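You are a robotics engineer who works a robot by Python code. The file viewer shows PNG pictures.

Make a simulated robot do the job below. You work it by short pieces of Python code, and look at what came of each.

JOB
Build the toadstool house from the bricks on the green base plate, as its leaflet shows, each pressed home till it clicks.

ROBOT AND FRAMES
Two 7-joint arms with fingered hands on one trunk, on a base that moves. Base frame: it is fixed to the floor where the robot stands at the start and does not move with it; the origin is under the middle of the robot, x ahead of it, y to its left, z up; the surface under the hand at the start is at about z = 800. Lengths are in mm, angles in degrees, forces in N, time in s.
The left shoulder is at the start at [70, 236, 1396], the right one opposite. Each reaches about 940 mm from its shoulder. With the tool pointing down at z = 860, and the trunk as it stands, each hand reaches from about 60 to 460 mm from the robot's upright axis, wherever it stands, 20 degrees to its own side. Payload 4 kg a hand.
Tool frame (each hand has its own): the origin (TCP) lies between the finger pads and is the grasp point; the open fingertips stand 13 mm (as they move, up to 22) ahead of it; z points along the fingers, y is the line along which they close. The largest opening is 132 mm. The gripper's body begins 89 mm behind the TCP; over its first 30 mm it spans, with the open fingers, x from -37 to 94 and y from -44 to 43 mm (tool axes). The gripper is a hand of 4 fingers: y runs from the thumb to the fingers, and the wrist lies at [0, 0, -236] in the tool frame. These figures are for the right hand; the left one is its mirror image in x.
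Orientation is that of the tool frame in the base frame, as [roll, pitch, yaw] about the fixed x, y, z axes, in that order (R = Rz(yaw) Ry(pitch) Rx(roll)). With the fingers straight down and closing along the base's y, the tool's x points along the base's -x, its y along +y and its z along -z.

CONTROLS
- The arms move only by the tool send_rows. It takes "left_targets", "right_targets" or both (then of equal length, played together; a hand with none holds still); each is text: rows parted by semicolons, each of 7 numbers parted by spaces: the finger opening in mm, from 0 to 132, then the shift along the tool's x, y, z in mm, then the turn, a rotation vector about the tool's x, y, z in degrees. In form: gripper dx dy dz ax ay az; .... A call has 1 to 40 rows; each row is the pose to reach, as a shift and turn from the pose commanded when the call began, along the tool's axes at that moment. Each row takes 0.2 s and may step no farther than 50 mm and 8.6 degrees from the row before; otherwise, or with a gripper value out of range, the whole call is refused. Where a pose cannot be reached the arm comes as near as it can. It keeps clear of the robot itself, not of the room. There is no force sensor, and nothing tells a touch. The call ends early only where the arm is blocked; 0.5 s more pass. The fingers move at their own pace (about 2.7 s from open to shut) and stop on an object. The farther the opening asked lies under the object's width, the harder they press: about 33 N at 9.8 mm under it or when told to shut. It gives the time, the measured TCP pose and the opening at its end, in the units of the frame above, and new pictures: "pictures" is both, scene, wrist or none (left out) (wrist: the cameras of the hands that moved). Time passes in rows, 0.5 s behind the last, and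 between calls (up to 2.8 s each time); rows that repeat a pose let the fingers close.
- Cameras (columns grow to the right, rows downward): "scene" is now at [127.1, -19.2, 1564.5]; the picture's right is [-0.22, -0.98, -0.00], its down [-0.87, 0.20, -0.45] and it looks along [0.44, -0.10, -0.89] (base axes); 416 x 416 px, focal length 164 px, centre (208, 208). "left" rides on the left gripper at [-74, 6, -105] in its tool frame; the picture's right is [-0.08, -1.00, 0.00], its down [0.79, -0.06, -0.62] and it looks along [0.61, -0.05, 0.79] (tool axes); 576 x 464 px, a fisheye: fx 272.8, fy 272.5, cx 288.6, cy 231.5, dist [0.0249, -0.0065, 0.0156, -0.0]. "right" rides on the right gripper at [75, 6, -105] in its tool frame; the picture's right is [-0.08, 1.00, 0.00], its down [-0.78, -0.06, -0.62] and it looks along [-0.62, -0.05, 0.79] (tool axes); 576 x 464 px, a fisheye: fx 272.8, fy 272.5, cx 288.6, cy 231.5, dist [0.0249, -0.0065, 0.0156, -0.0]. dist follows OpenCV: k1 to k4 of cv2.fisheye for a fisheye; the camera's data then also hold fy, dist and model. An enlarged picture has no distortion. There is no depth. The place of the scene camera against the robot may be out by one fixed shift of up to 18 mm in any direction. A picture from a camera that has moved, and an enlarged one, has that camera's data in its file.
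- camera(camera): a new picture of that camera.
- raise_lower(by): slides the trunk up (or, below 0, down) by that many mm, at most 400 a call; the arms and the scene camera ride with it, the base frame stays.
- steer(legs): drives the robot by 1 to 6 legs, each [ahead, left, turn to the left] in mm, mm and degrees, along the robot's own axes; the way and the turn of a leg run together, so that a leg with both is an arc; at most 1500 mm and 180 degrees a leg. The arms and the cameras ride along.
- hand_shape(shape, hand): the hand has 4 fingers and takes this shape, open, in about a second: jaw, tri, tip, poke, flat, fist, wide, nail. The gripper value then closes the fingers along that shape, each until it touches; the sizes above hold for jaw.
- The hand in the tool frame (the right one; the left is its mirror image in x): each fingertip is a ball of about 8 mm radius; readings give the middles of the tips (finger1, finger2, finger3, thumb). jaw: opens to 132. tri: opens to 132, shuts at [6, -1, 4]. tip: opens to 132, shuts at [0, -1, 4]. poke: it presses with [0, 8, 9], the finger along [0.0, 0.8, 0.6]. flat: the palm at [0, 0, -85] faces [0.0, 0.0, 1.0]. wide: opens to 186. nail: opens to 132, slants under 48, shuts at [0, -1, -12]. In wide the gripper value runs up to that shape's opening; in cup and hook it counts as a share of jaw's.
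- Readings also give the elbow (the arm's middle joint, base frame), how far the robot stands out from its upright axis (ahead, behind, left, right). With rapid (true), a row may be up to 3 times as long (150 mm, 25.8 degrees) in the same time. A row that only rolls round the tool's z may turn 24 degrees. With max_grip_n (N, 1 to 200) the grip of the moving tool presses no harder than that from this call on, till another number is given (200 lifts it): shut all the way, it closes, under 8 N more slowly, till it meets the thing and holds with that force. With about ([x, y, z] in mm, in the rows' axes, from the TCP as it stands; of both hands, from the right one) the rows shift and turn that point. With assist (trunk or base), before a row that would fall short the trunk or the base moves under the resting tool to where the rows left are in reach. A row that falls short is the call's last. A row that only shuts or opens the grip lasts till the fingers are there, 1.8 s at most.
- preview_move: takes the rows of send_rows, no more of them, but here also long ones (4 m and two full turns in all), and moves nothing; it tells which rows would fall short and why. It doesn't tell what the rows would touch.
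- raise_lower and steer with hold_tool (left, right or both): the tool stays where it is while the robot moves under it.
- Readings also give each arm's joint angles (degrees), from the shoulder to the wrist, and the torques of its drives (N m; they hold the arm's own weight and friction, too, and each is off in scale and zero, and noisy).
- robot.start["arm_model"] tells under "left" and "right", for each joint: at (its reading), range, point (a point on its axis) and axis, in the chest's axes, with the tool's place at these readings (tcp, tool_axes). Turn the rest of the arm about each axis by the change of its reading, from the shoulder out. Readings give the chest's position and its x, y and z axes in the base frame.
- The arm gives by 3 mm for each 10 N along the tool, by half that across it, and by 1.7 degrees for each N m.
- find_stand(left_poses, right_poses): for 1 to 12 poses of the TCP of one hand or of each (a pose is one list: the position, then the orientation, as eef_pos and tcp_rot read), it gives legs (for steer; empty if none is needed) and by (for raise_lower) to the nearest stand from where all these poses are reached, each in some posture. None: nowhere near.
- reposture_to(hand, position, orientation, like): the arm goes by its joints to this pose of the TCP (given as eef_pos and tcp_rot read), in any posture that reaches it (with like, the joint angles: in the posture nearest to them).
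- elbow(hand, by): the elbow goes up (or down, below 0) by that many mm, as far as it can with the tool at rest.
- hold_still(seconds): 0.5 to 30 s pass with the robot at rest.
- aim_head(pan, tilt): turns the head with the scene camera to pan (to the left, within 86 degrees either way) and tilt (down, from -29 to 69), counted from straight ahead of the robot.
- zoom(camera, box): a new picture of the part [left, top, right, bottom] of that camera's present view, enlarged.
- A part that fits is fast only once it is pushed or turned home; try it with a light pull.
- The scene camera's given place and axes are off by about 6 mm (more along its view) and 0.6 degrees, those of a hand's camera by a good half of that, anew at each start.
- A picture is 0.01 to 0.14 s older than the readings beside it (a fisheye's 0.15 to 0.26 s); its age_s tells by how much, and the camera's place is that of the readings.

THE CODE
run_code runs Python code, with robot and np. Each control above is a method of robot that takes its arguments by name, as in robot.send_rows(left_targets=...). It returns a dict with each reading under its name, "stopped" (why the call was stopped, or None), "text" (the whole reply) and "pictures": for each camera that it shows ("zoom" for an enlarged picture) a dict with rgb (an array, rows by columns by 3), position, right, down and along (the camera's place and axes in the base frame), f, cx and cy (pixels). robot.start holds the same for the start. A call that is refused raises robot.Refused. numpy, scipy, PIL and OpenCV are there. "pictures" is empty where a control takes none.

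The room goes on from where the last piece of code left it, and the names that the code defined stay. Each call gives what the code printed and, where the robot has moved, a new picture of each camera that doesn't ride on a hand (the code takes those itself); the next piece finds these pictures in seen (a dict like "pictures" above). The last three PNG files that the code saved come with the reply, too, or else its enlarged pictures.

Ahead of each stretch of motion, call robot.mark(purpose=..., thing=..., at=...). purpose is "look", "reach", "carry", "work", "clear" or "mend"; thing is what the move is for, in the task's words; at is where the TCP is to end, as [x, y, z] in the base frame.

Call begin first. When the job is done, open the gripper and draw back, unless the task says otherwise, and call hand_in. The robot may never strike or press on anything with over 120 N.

Request:
begin()

```text
The code runs in /workdir/runs/start0.
clock: 0.0
left_eef_pos: [482.2, -58.4, 1050.4]
left_tcp_rot: [-180.0, -0.1, -180.0]
left_grip_width: 131.7
left_shape: jaw
left_fingertips: [[-22.6, 74.0, 4.9], [-0.7, 74.1, 4.9], [22.6, 74.6, 5.5], [-1.0, -75.1, 3.9]]
left_joint angles: [108.1, -2.4, -118.6, 92.2, -60.0, 16.9, -85.4]
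left_joint torques: [20.7, 3.53, 7.18, -2.7, -0.16, -0.06, -0.15]
left_elbow: [402.1, 193.8, 1487.8]
right_eef_pos: [439.9, -461.9, 1039.9]
right_tcp_rot: [179.8, -0.1, -180.0]
right_grip_width: 132.2
right_shape: jaw
right_fingertips: [[22.9, 74.0, 5.3], [0.0, 73.5, 4.7], [-22.9, 74.1, 4.1], [0.2, -74.3, 4.1]]
right_joint angles: [-41.7, 117.2, 16.4, 109.2, -56.8, 9.9, 35.9]
right_joint torques: [18.5, 12.95, 5.03, -1.6, 0.12, 0.0, 0.02]
right_elbow: [203.7, -538.2, 1498.9]
trunk travel left (down, up): [-875.0, 65.0]
robot x, y, heading: [1.2, -0.1, -0.1]
stands out: [582.0, 288.0, 299.0, 625.0]
chest position: [3.5, -2.9, 1395.4]
chest axes: [[1.0, 0.0, -0.0034], [0.0, 1.0, 0.002], [0.0034, -0.002, 1.0]]
head pan, tilt: [-12.6, 63.3]
at 0 s; pictures: scene
```

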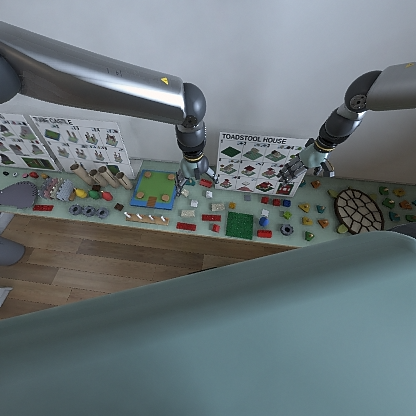

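```python
from PIL import Image
import json
print({k:v for k,v in robot.start.items() if k not in('pictures','text')})
def save(p,name):
    Image.fromarray(p['rgb']).save(name)
def Z(cam,box,name):
    r=robot.zoom(camera=cam,box=box); p=r['pictures']['zoom']; save(p,name); return p
p1=Z('scene',[212,125,312,205],'a.png')
p2=Z('scene',[165,170,305,250],'b.png')
print({k:(v if k!='rgb' else v.shape) for k,v in p1.items()})
```

```text
{'stopped': None, 'clock': 0.0, 'left_eef_pos': [482.2, -58.4, 1050.4], 'left_tcp_rot': [-180.0, -0.1, -180.0], 'left_grip_width': 131.7, 'left_shape': 'jaw', 'left_fingertips': [[-22.6, 74.0, 4.9], [-0.7, 74.1, 4.9], [22.6, 74.6, 5.5], [-1.0, -75.1, 3.9]], 'left_joint angles': [108.1, -2.4, -118.6, 92.2, -60.0, 16.9, -85.4], 'left_joint torques': [20.7, 3.53, 7.18, -2.7, -0.16, -0.06, -0.15], 'left_elbow': [402.1, 193.8, 1487.8], 'right_eef_pos': [439.9, -461.9, 1039.9], 'right_tcp_rot': [179.8, -0.1, -180.0], 'right_grip_width': 132.2, 'right_shape': 'jaw', 'right_fingertips': [[22.9, 74.0, 5.3], [0.0, 73.5, 4.7], [-22.9, 74.1, 4.1], [0.2, -74.3, 4.1]], 'right_joint angles': [-41.7, 117.2, 16.4, 109.2, -56.8, 9.9, 35.9], 'right_joint torques': [18.5, 12.95, 5.03, -1.6, 0.12, 0.0, 0.02], 'right_elbow': [203.7, -538.2, 1498.9], 'trunk travel left (down, up)': [-875.0, 65.0], 'robot x, y, heading': [1.2, -0.1, -0.1], 'stands out': [582.0, 288.0, 299.0, 625.0], 'chest position': [3.5, -2.9, 1395.4], 'chest axes': [[1.0, 0.0, -0.0034], [0.0, 1.0, 0.002], [0.0034, -0.002, 1.0]], 'head pan, tilt': [-12.6, 63.3], 'arm_model': {'left': {'at': [108.09, -2.44, -118.57, 92.19, -59.96, 16.85, -85.42], 'range': [[-66.0, 170.0], [-23.0, 147.0], [-147.0, 147.0], [2.0, 144.0], [-84.0, 84.0], [-115.0, 115.0], [-172.0, 172.0]], 'point': [[65.2, 165.1, 0.2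], [65.2, 238.3, 0.0], [164.1, 234.0, 32.7], [398.3, 196.2, 94.4], [450.2, -51.6, -29.6], [473.3, -53.7, -104.5], [473.6, -53.9, -159.5]], 'axis': [[0.0, -1.0, 0.002], [-0.3138, 0.0019, 0.9495], [-0.9486, 0.0419, -0.3136], [0.2949, 0.4761, -0.8284], [-0.9523, 0.0754, -0.2957], [0.0798, 0.9968, -0.003], [-0.0058, 0.0035, 1.0]], 'slides': [False, False, False, False, False, False, False], 'tcp': [474.7, -54.5, -340.9], 'tool_axes': [[-1.0, -0.0001, -0.0058], [-0.0001, 1.0, -0.0035], [0.0058, -0.0035, -1.0]]}, 'right': {'at': [-41.72, 117.21, 16.41, 109.17, -56.81, 9.91, 35.94], 'range': [[-66.0, 170.0], [-23.0, 147.0], [-147.0, 147.0], [2.0, 144.0], [-84.0, 84.0], [-115.0, 115.0], [-172.0, 172.0]], 'point': [[65.2, -159.4, 0.8], [65.2, -232.7, 1.0], [96.8, -325.3, 36.8], [198.3, -537.3, 106.5], [422.6, -446.7, -38.2], [431.0, -457.8, -115.4], [431.3, -458.0, -170.4]], 'axis': [[0.0, -1.0, 0.002], [-0.7487, 0.0013, 0.6629], [0.3031, -0.8886, 0.3442], [0.3541, 0.4403, 0.8251], [0.5769, -0.7972, 0.1779], [0.8098, 0.5867, 0.0029], [0.0059, -0.0031, -1.0]], 'slides': [False, False, False, False, False, False, False], 'tcp': [432.4, -458.6, -351.8], 'tool_axes': [[-1.0, 0.0003, -0.0059], [0.0004, 1.0, -0.0031], [0.0059, -0.0031, -1.0]]}}}
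{'position': array([ 127.1,  -19.2, 1564.5]), 'right': array([-0.2182, -0.9759, -0.0012]), 'down': array([-0.8732,  0.1958, -0.4463]), 'along': array([ 0.4358, -0.0963, -0.8949]), 'f': 680.1, 'cx': -16.6, 'cy': 386.9, 'age_s': 0.027, 'rgb': (416, 416, 3)}
at 0 s; pictures: a.png, b.png
```

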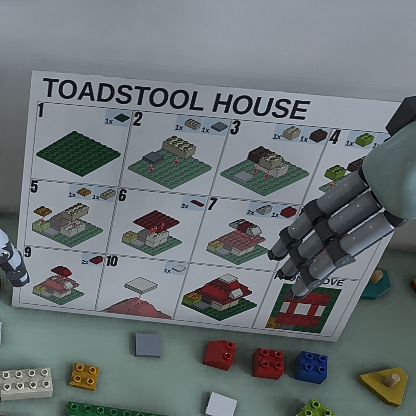

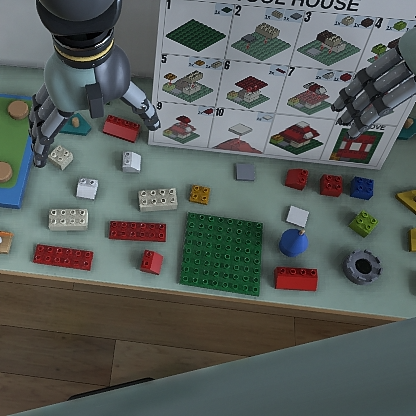

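```python
def ZZ(cam,box,name=None,scale=2):
    r=robot.zoom(camera=cam,box=box); p=r['pictures']['zoom']
    if name:
        im=Image.fromarray(p['rgb']); im=im.resize((im.width*scale,im.height*scale),Image.LANCZOS); im.save(name)
    return p
def C(cam,name=None,scale=1):
    p=robot.camera(camera=cam)['pictures'][cam]
    if name:
        im=Image.fromarray(p['rgb']); im=im.resize((im.width*scale,im.height*scale),Image.LANCZOS); im.save(name)
    return p
pl=C('left','l.png',2);pr=C('right','r.png',2)
p=ZZ('scene',[216,132,286,202],'a.png')
for p in (pl,pr): print({k:(v if k!='rgb' else v.shape) for k,v in p.items()})
```

```text
{'position': array([ 557. ,  -52.2, 1156.7]), 'right': array([ 7.840e-02, -9.969e-01,  5.000e-04]), 'down': array([-0.7846, -0.0615,  0.6169]), 'along': array([-0.615 , -0.0488, -0.787 ]), 'f': 272.8, 'cx': 288.6, 'cy': 231.5, 'fy': 272.5, 'dist': array([ 0.0249, -0.0065,  0.0156, -0.    ]), 'model': 'fisheye', 'age_s': 0.186, 'rgb': (464, 576, 3)}
{'position': array([ 364.8, -457. , 1143.2]), 'right': array([ 7.870e-02,  9.969e-01, -5.000e-04]), 'down': array([ 0.7851, -0.0617,  0.6163]), 'along': array([ 0.6144, -0.0488, -0.7875]), 'f': 272.8, 'cx': 288.6, 'cy': 231.5, 'fy': 272.5, 'dist': array([ 0.0249, -0.0065,  0.0156, -0.    ]), 'model': 'fisheye', 'age_s': 0.202, 'rgb': (464, 576, 3)}
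at 0 s; pictures: l.png, r.png, a.png
```

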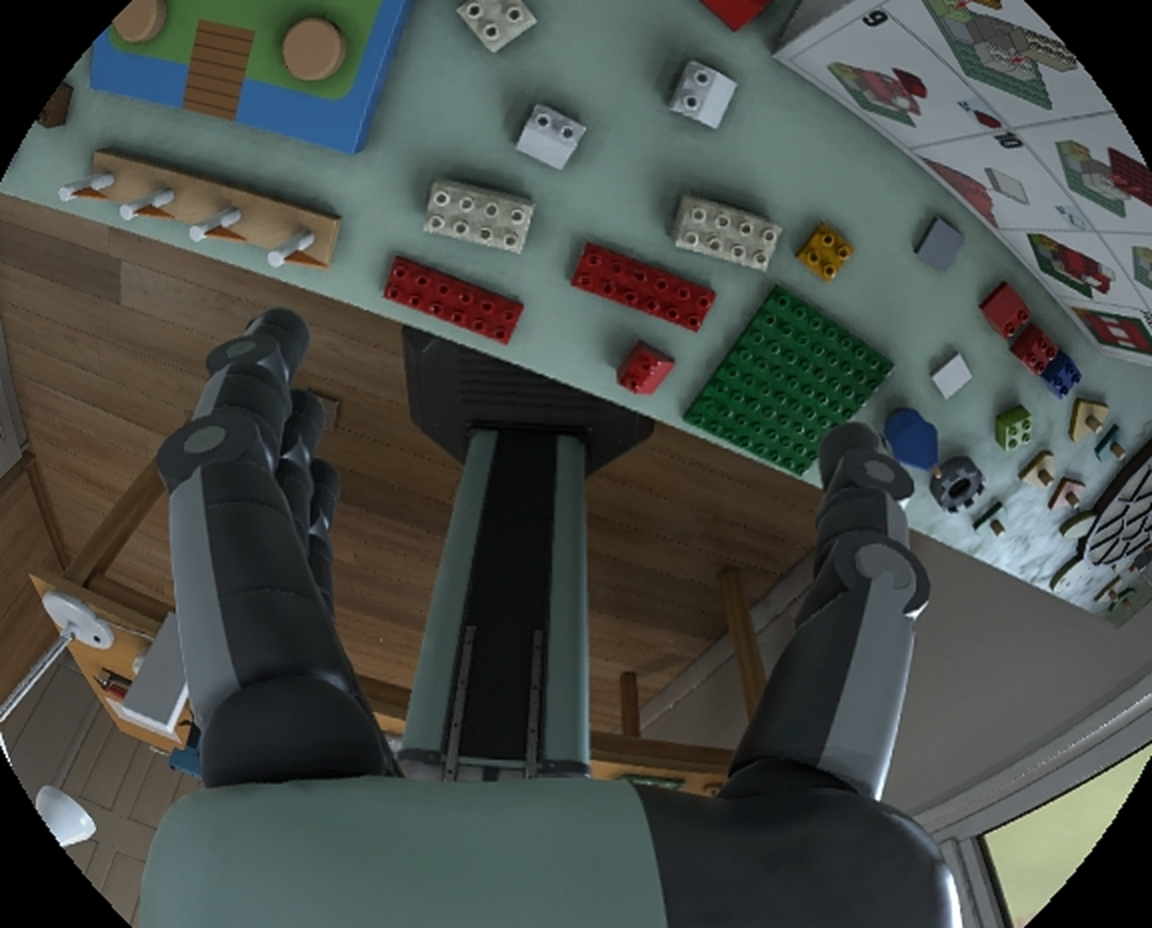

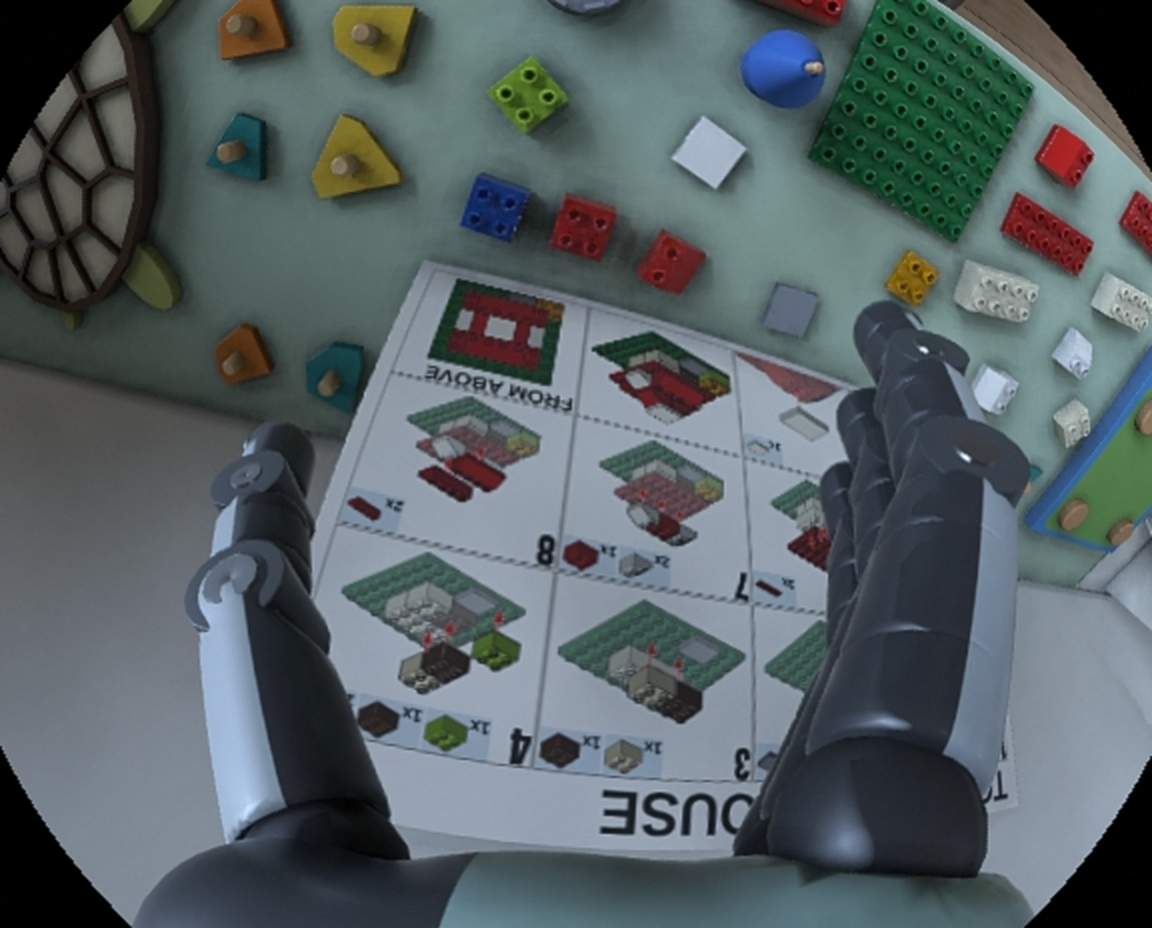

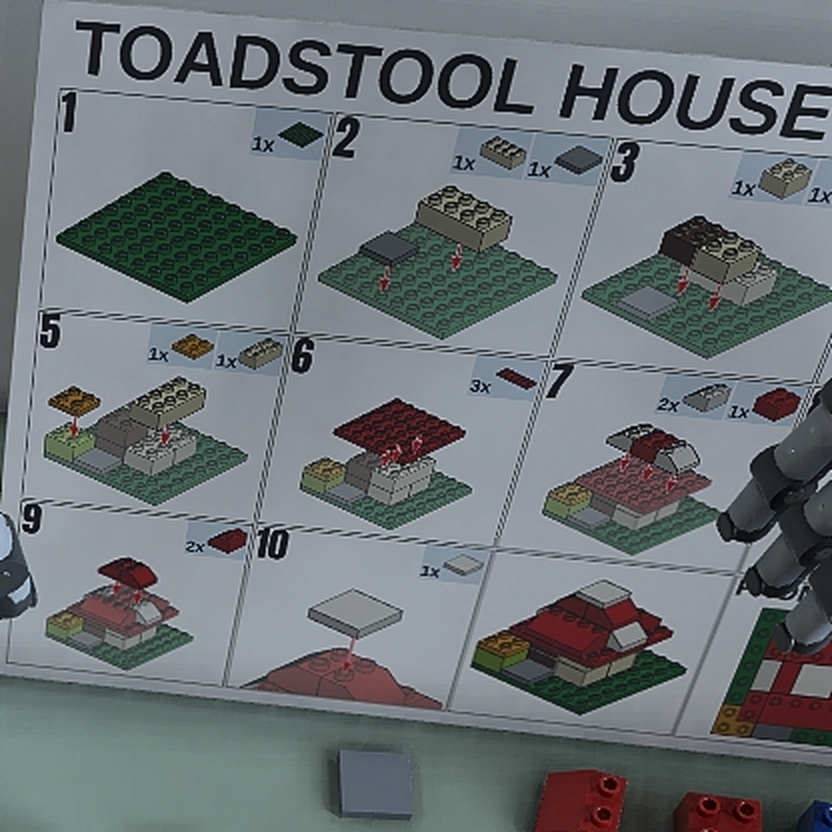

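```python
def ZR(cam,box,name,scale=2,rot=0):
    p=ZZ(cam,box)
    im=Image.fromarray(p['rgb']); im=im.resize((im.width*scale,im.height*scale),Image.LANCZOS).rotate(rot,expand=True); im.save(name)
    return p
p=ZR('right',[165,265,280,365],'a.png',2,180)
p=ZR('right',[270,285,385,390],'b.png',2,180)
p=ZR('right',[200,125,295,210],'c.png',2,180)
print(p['rgb'].shape,p['f'])
```

```text
(576, 576, 3) 1523.6
at 0 s; pictures: a.png, b.png, c.png
```

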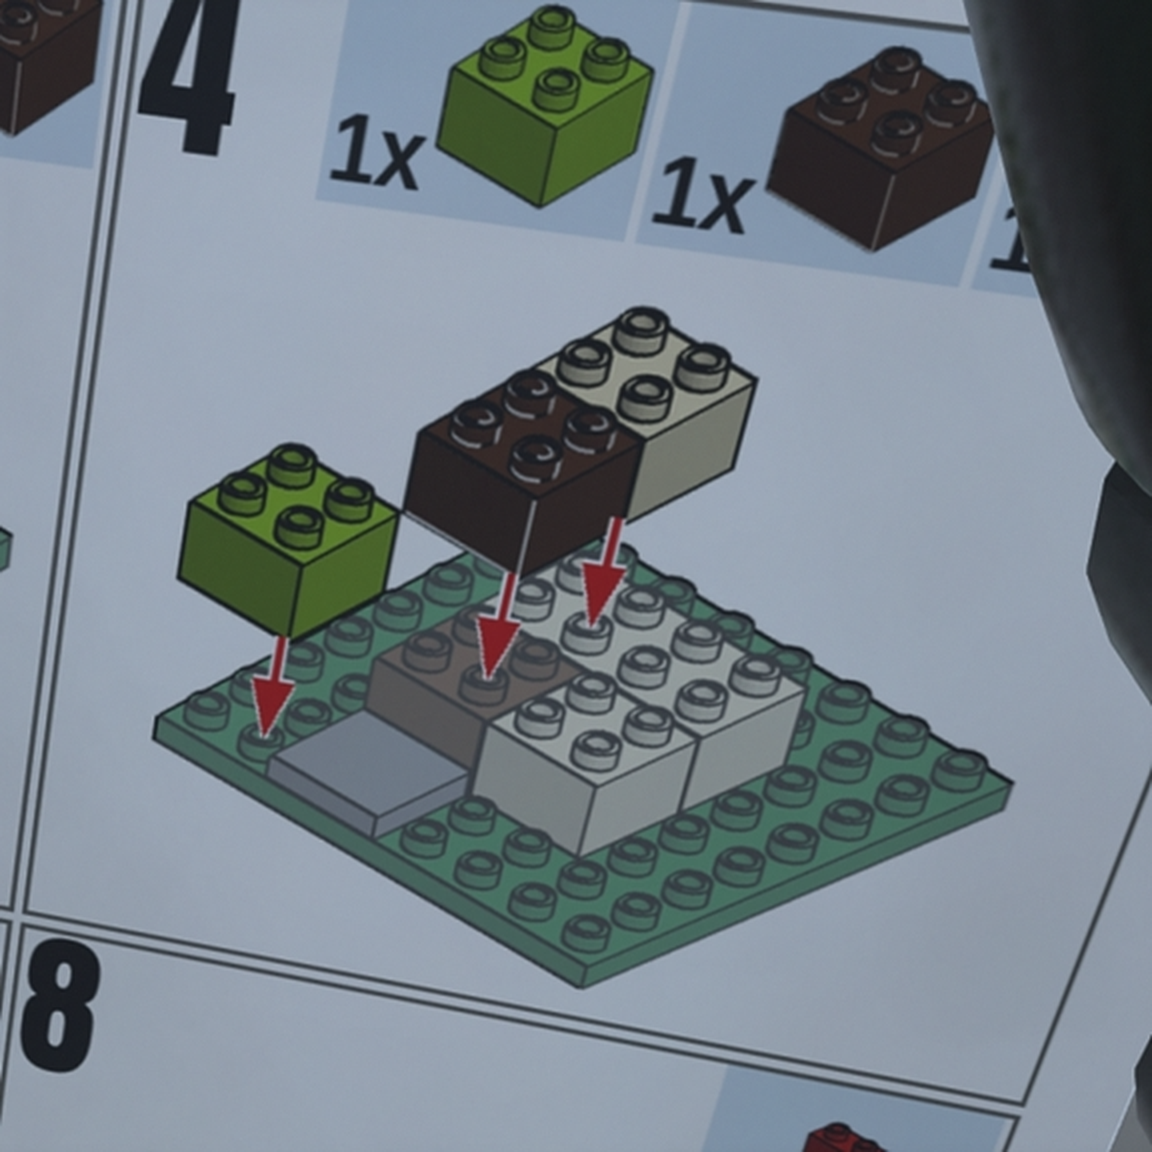

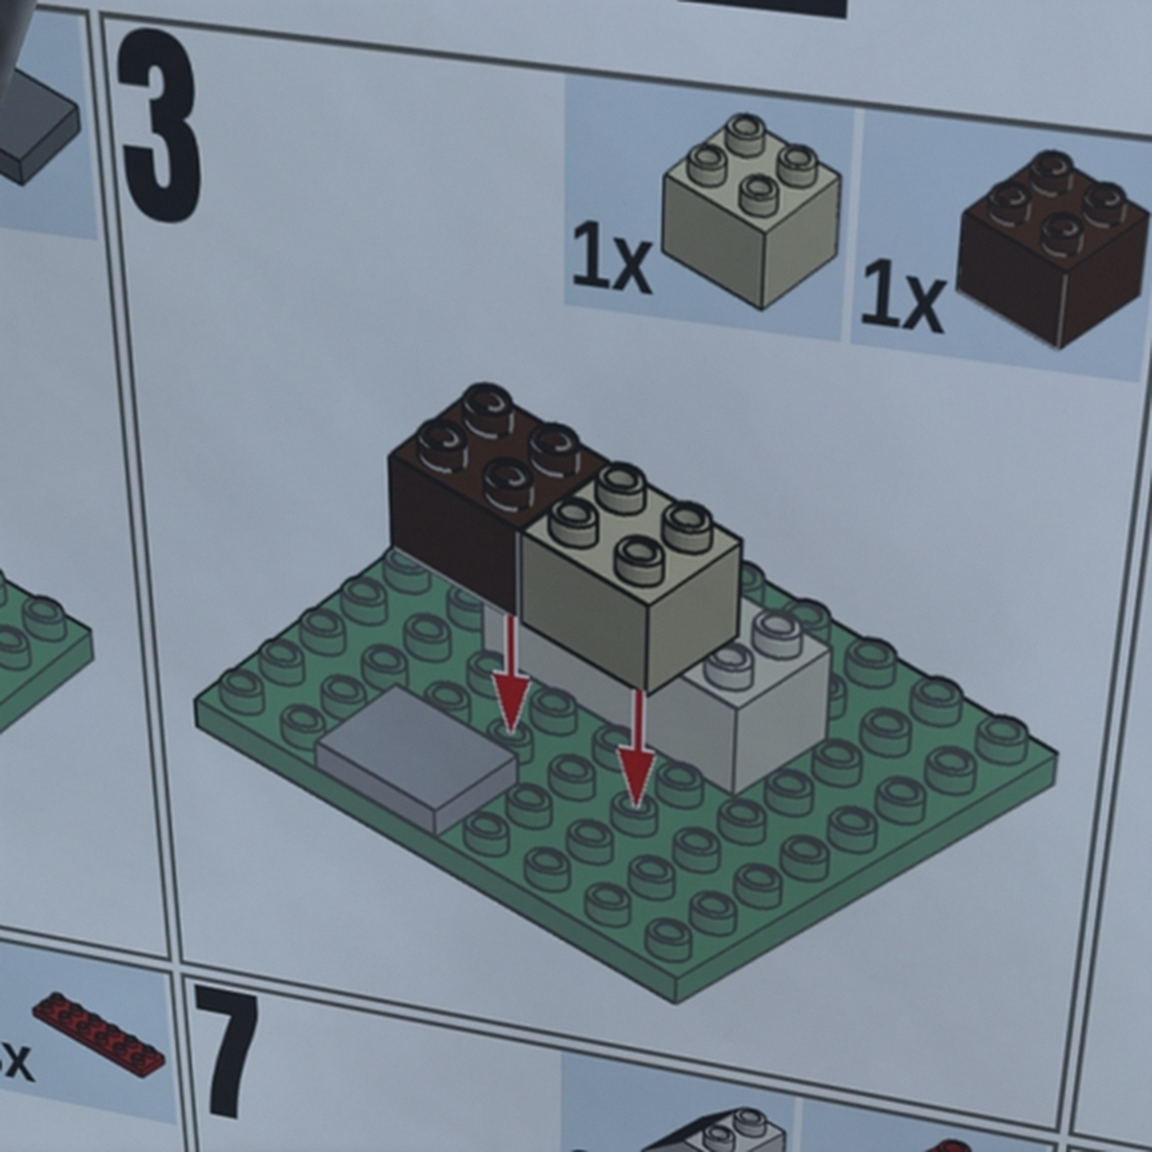

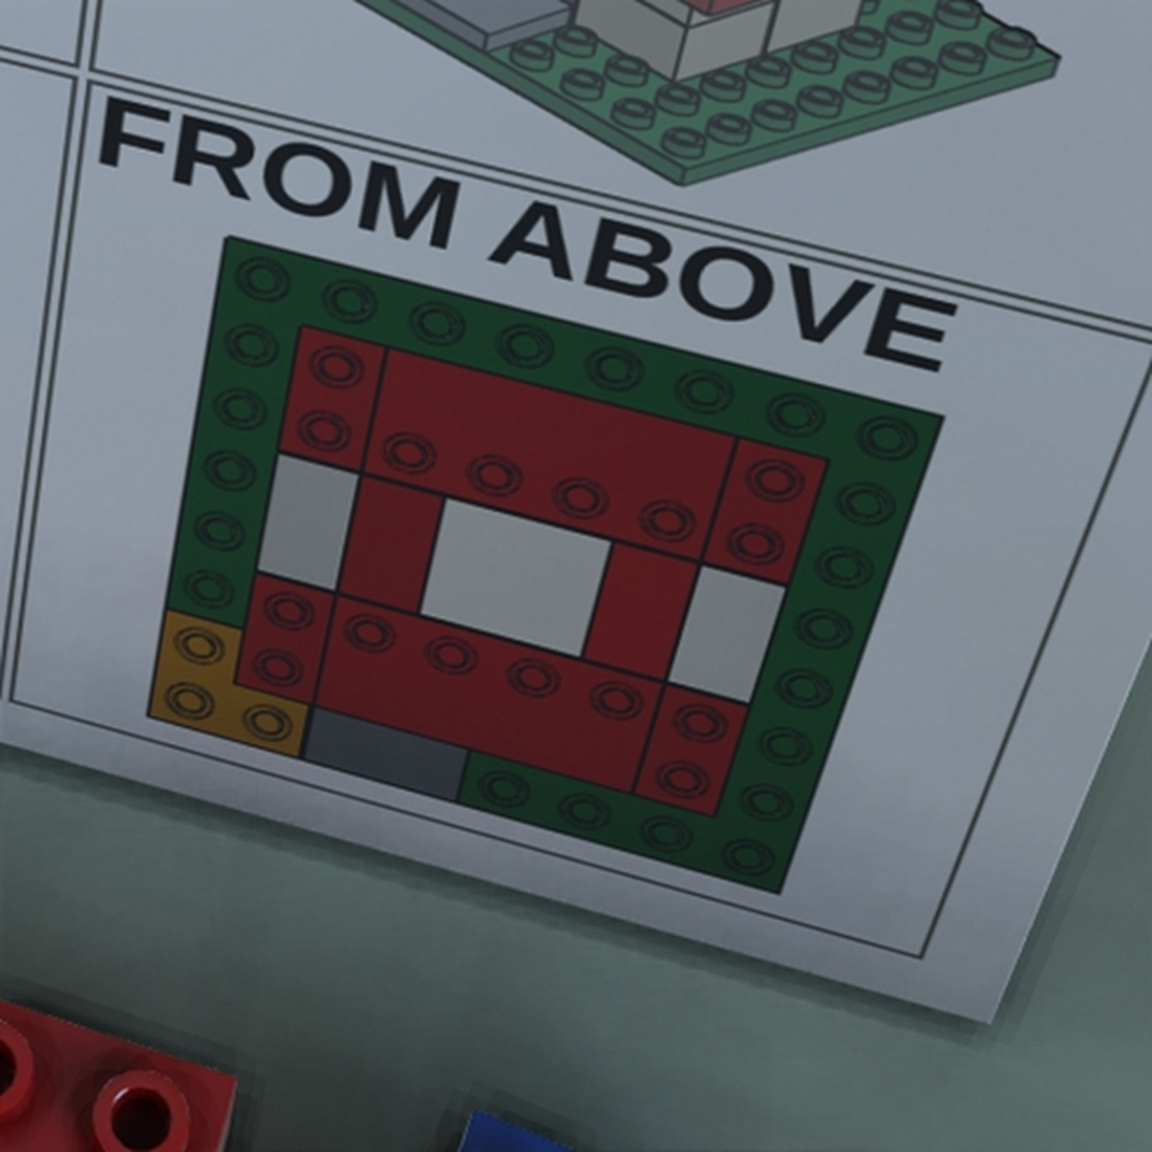

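```python
p=ZR('right',[275,205,375,305],'a.png',2,180)
p=ZR('right',[170,180,285,285],'b.png',2,180)
p=ZR('right',[285,145,380,235],'c.png',2,180)
```

```text
at 0 s; pictures: a.png, b.png, c.png
```

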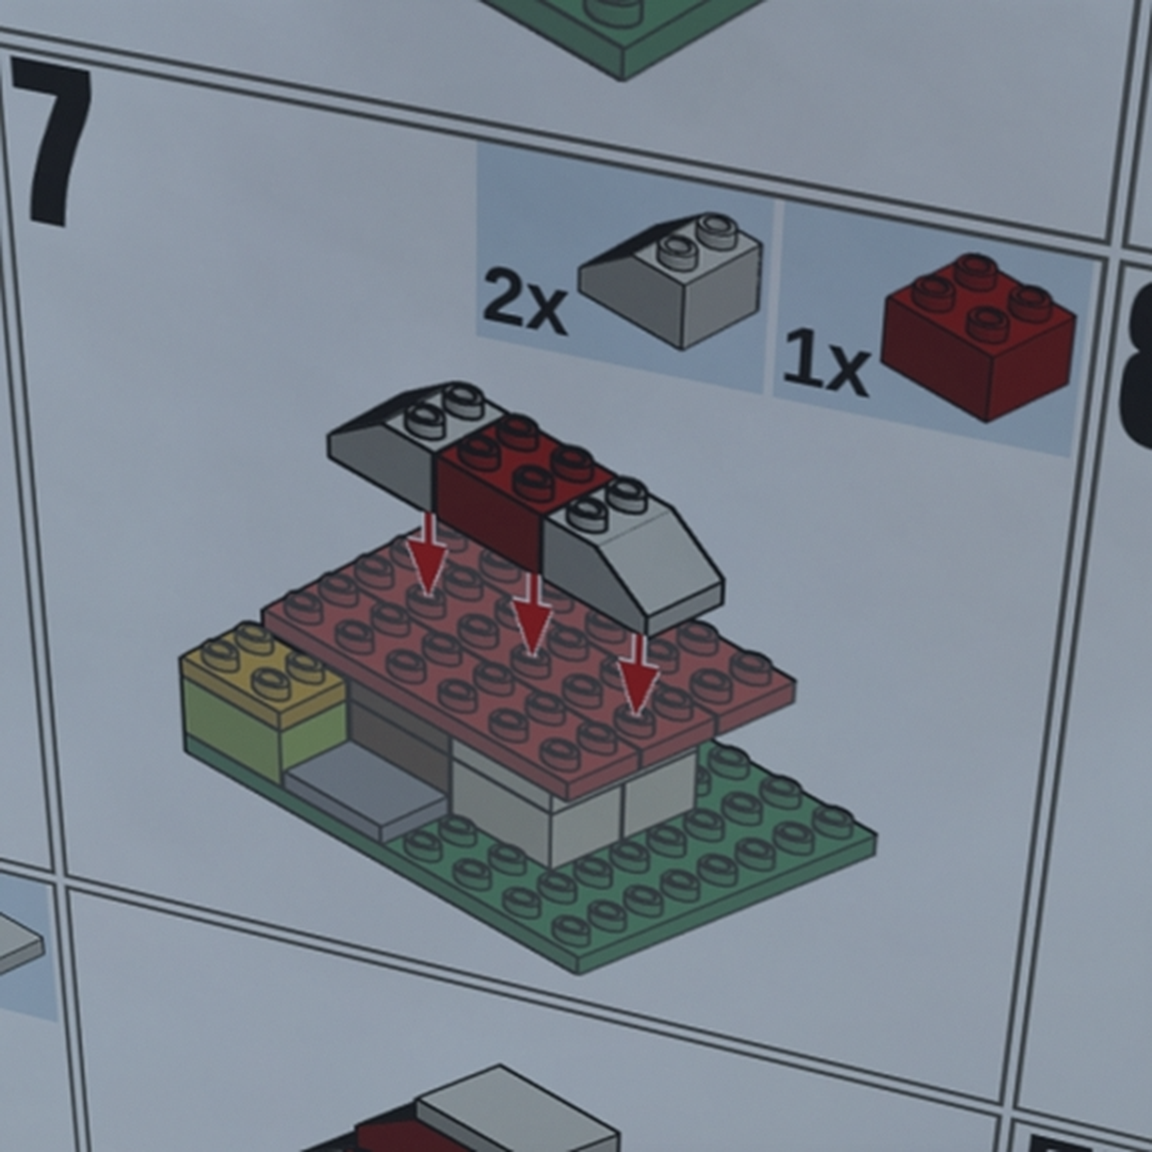

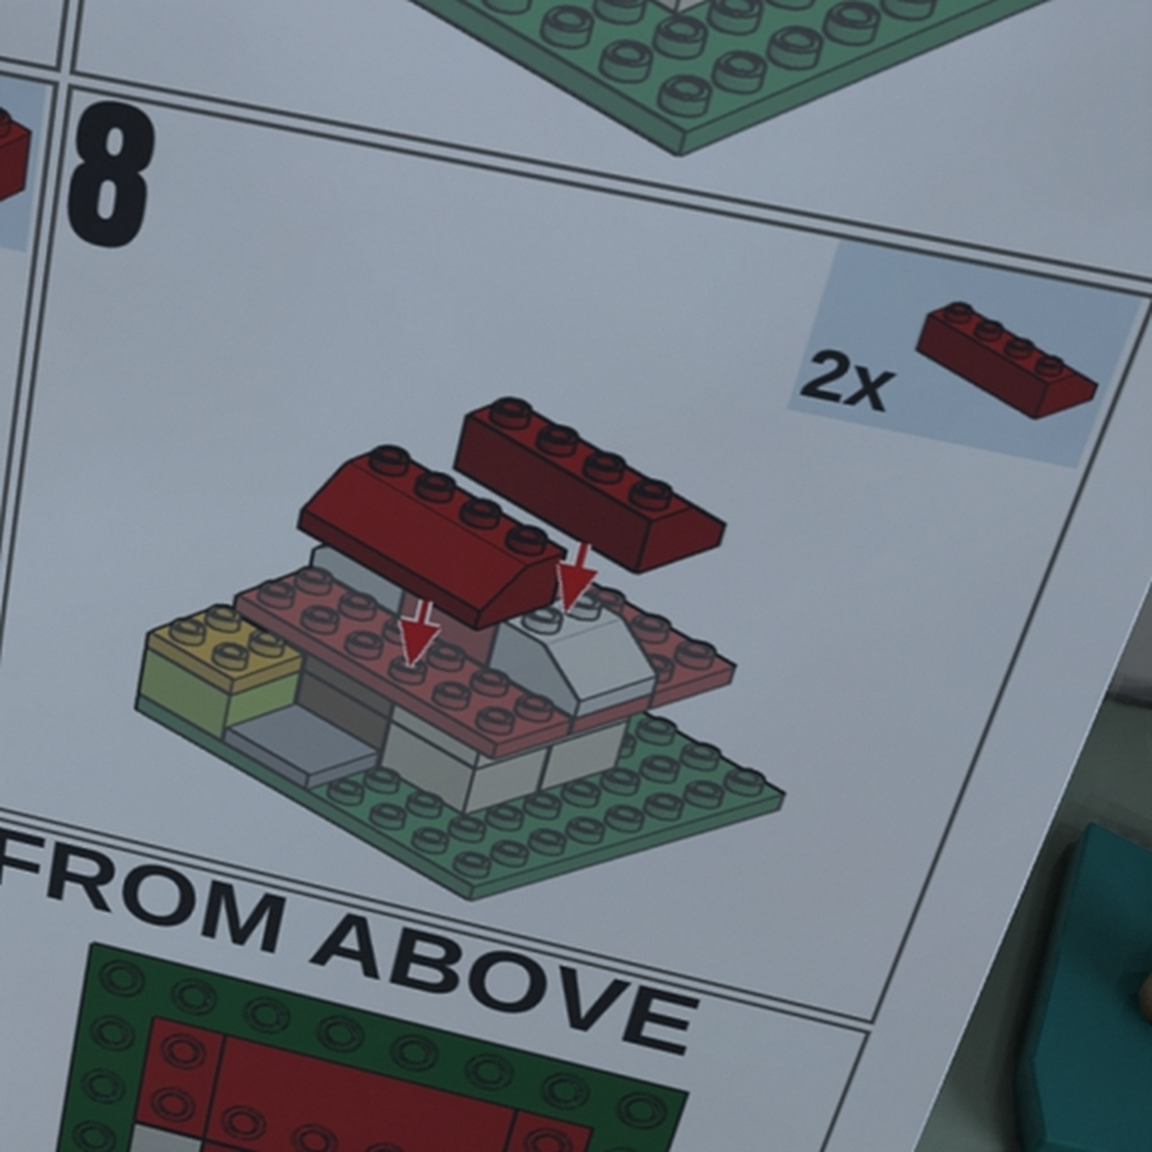

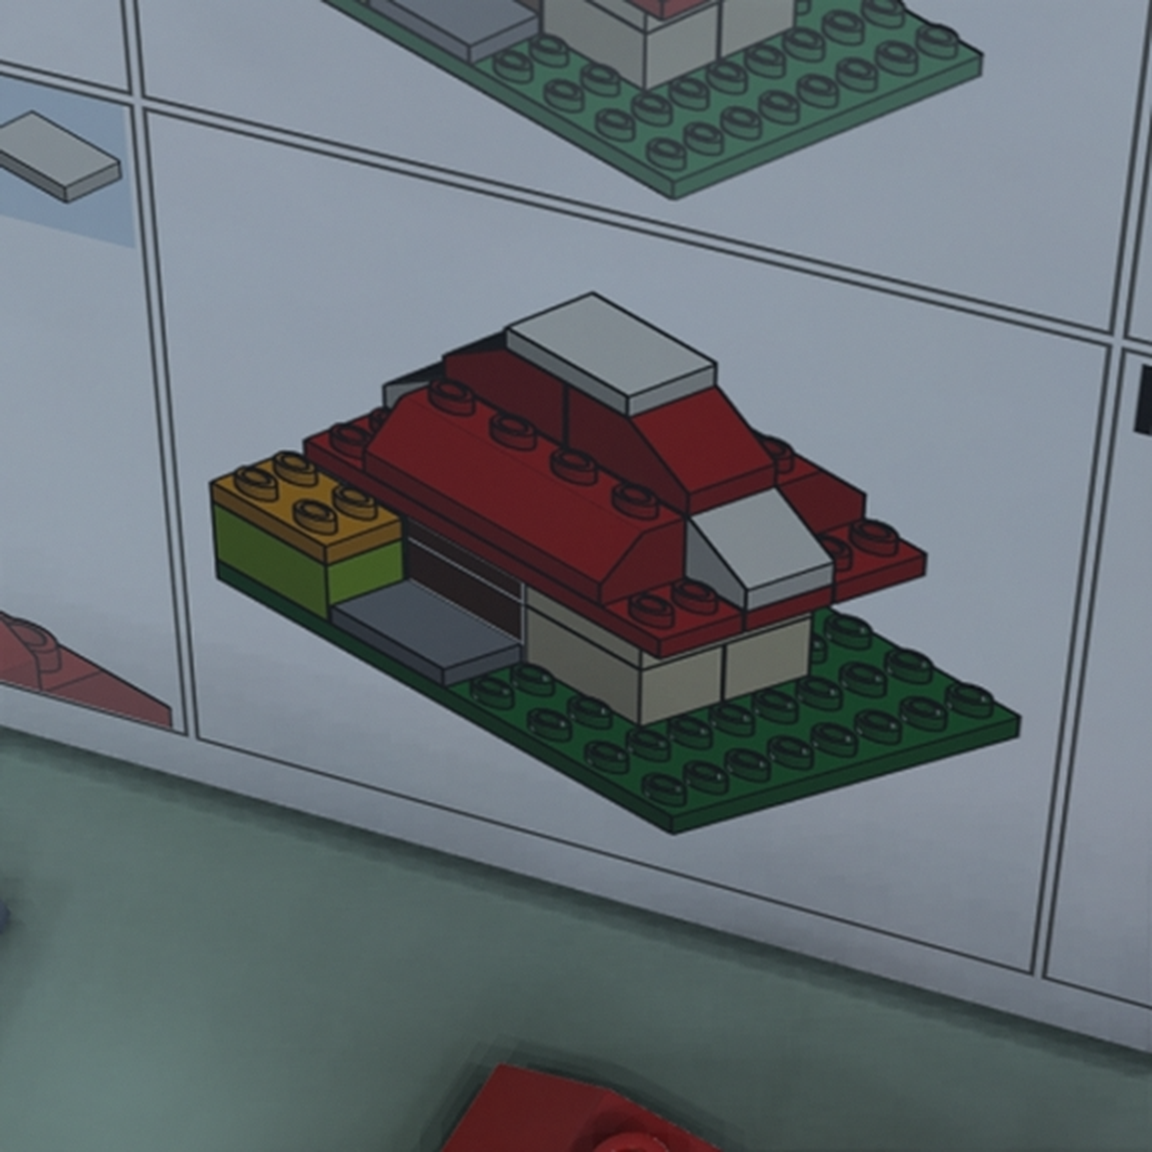

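```python
p=ZR('scene',[232,137,272,177],'a.png',3,0)
p=ZR('scene',[214,152,264,202],'b.png',3,0)
p=ZR('left',[400,0,576,150],'c.png',2,0)
```

```text
at 0 s; pictures: a.png, b.png, c.png
```

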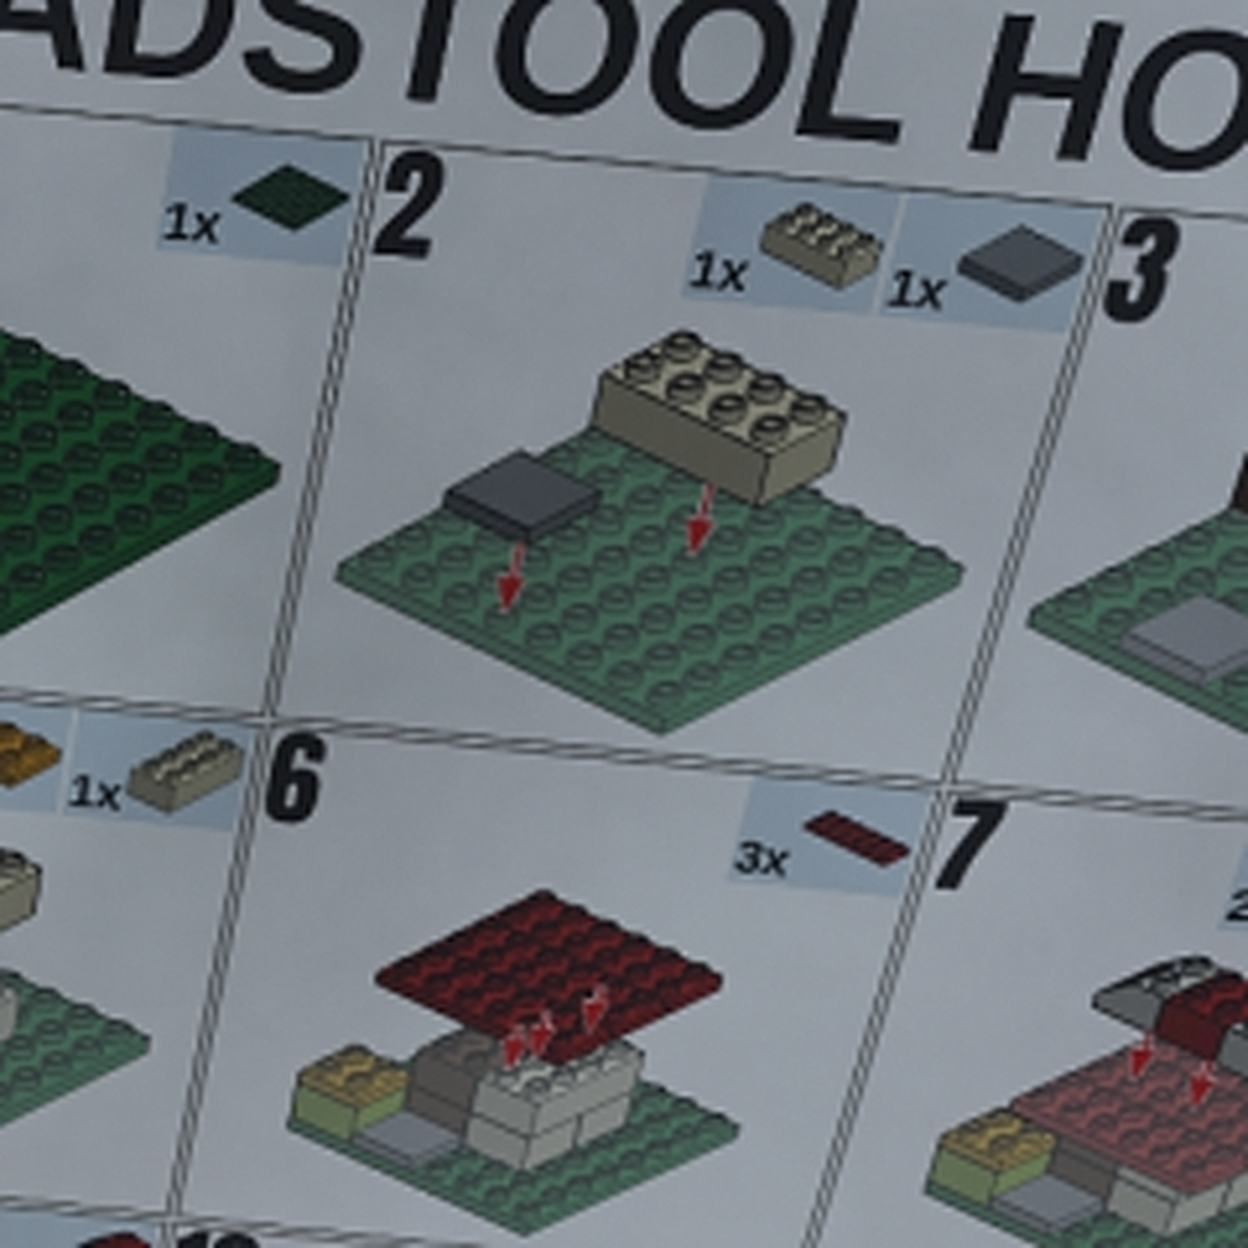

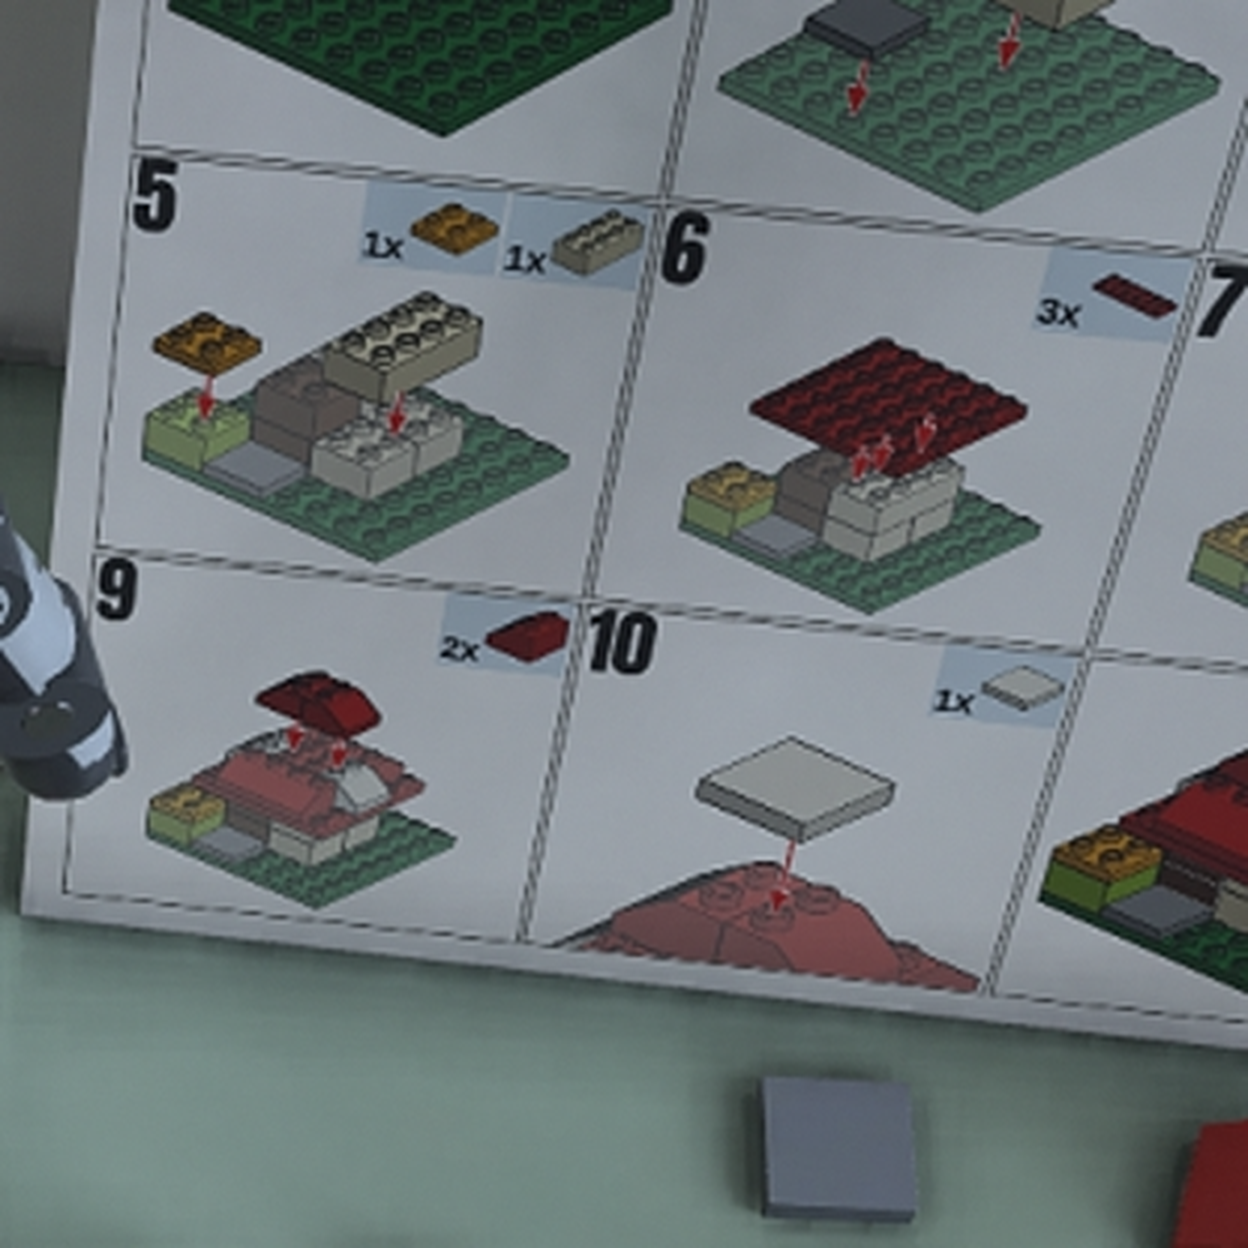

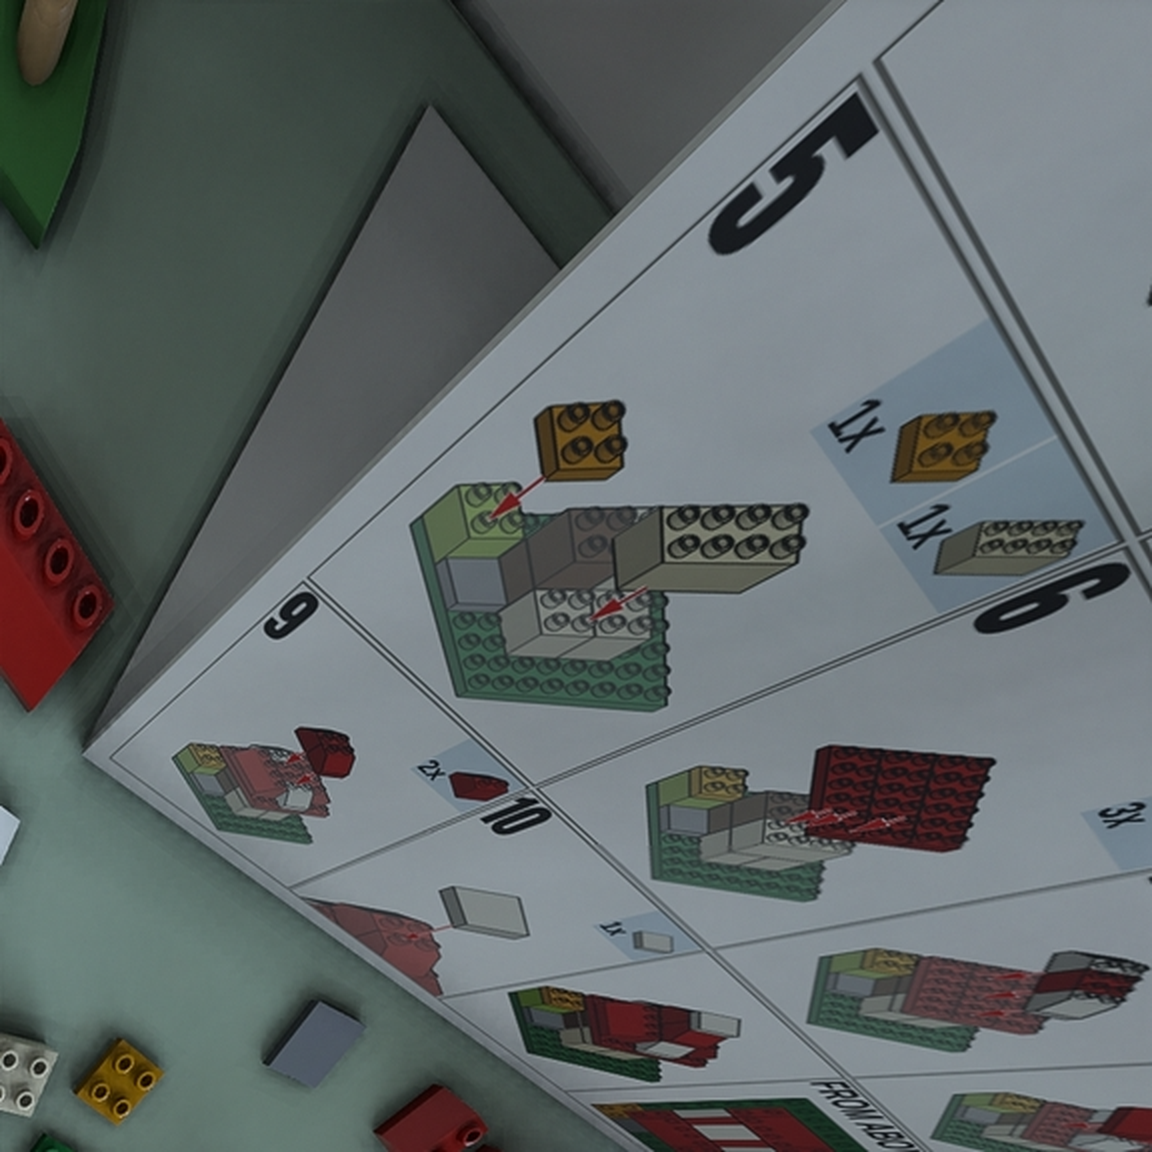

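```python
p=ZR('scene',[0,130,110,240],'a.png',3,0)
p=ZR('scene',[100,145,200,245],'b.png',3,0)
p=ZR('scene',[300,150,416,266],'c.png',3,0)
```

```text
at 0 s; pictures: a.png, b.png, c.png
```

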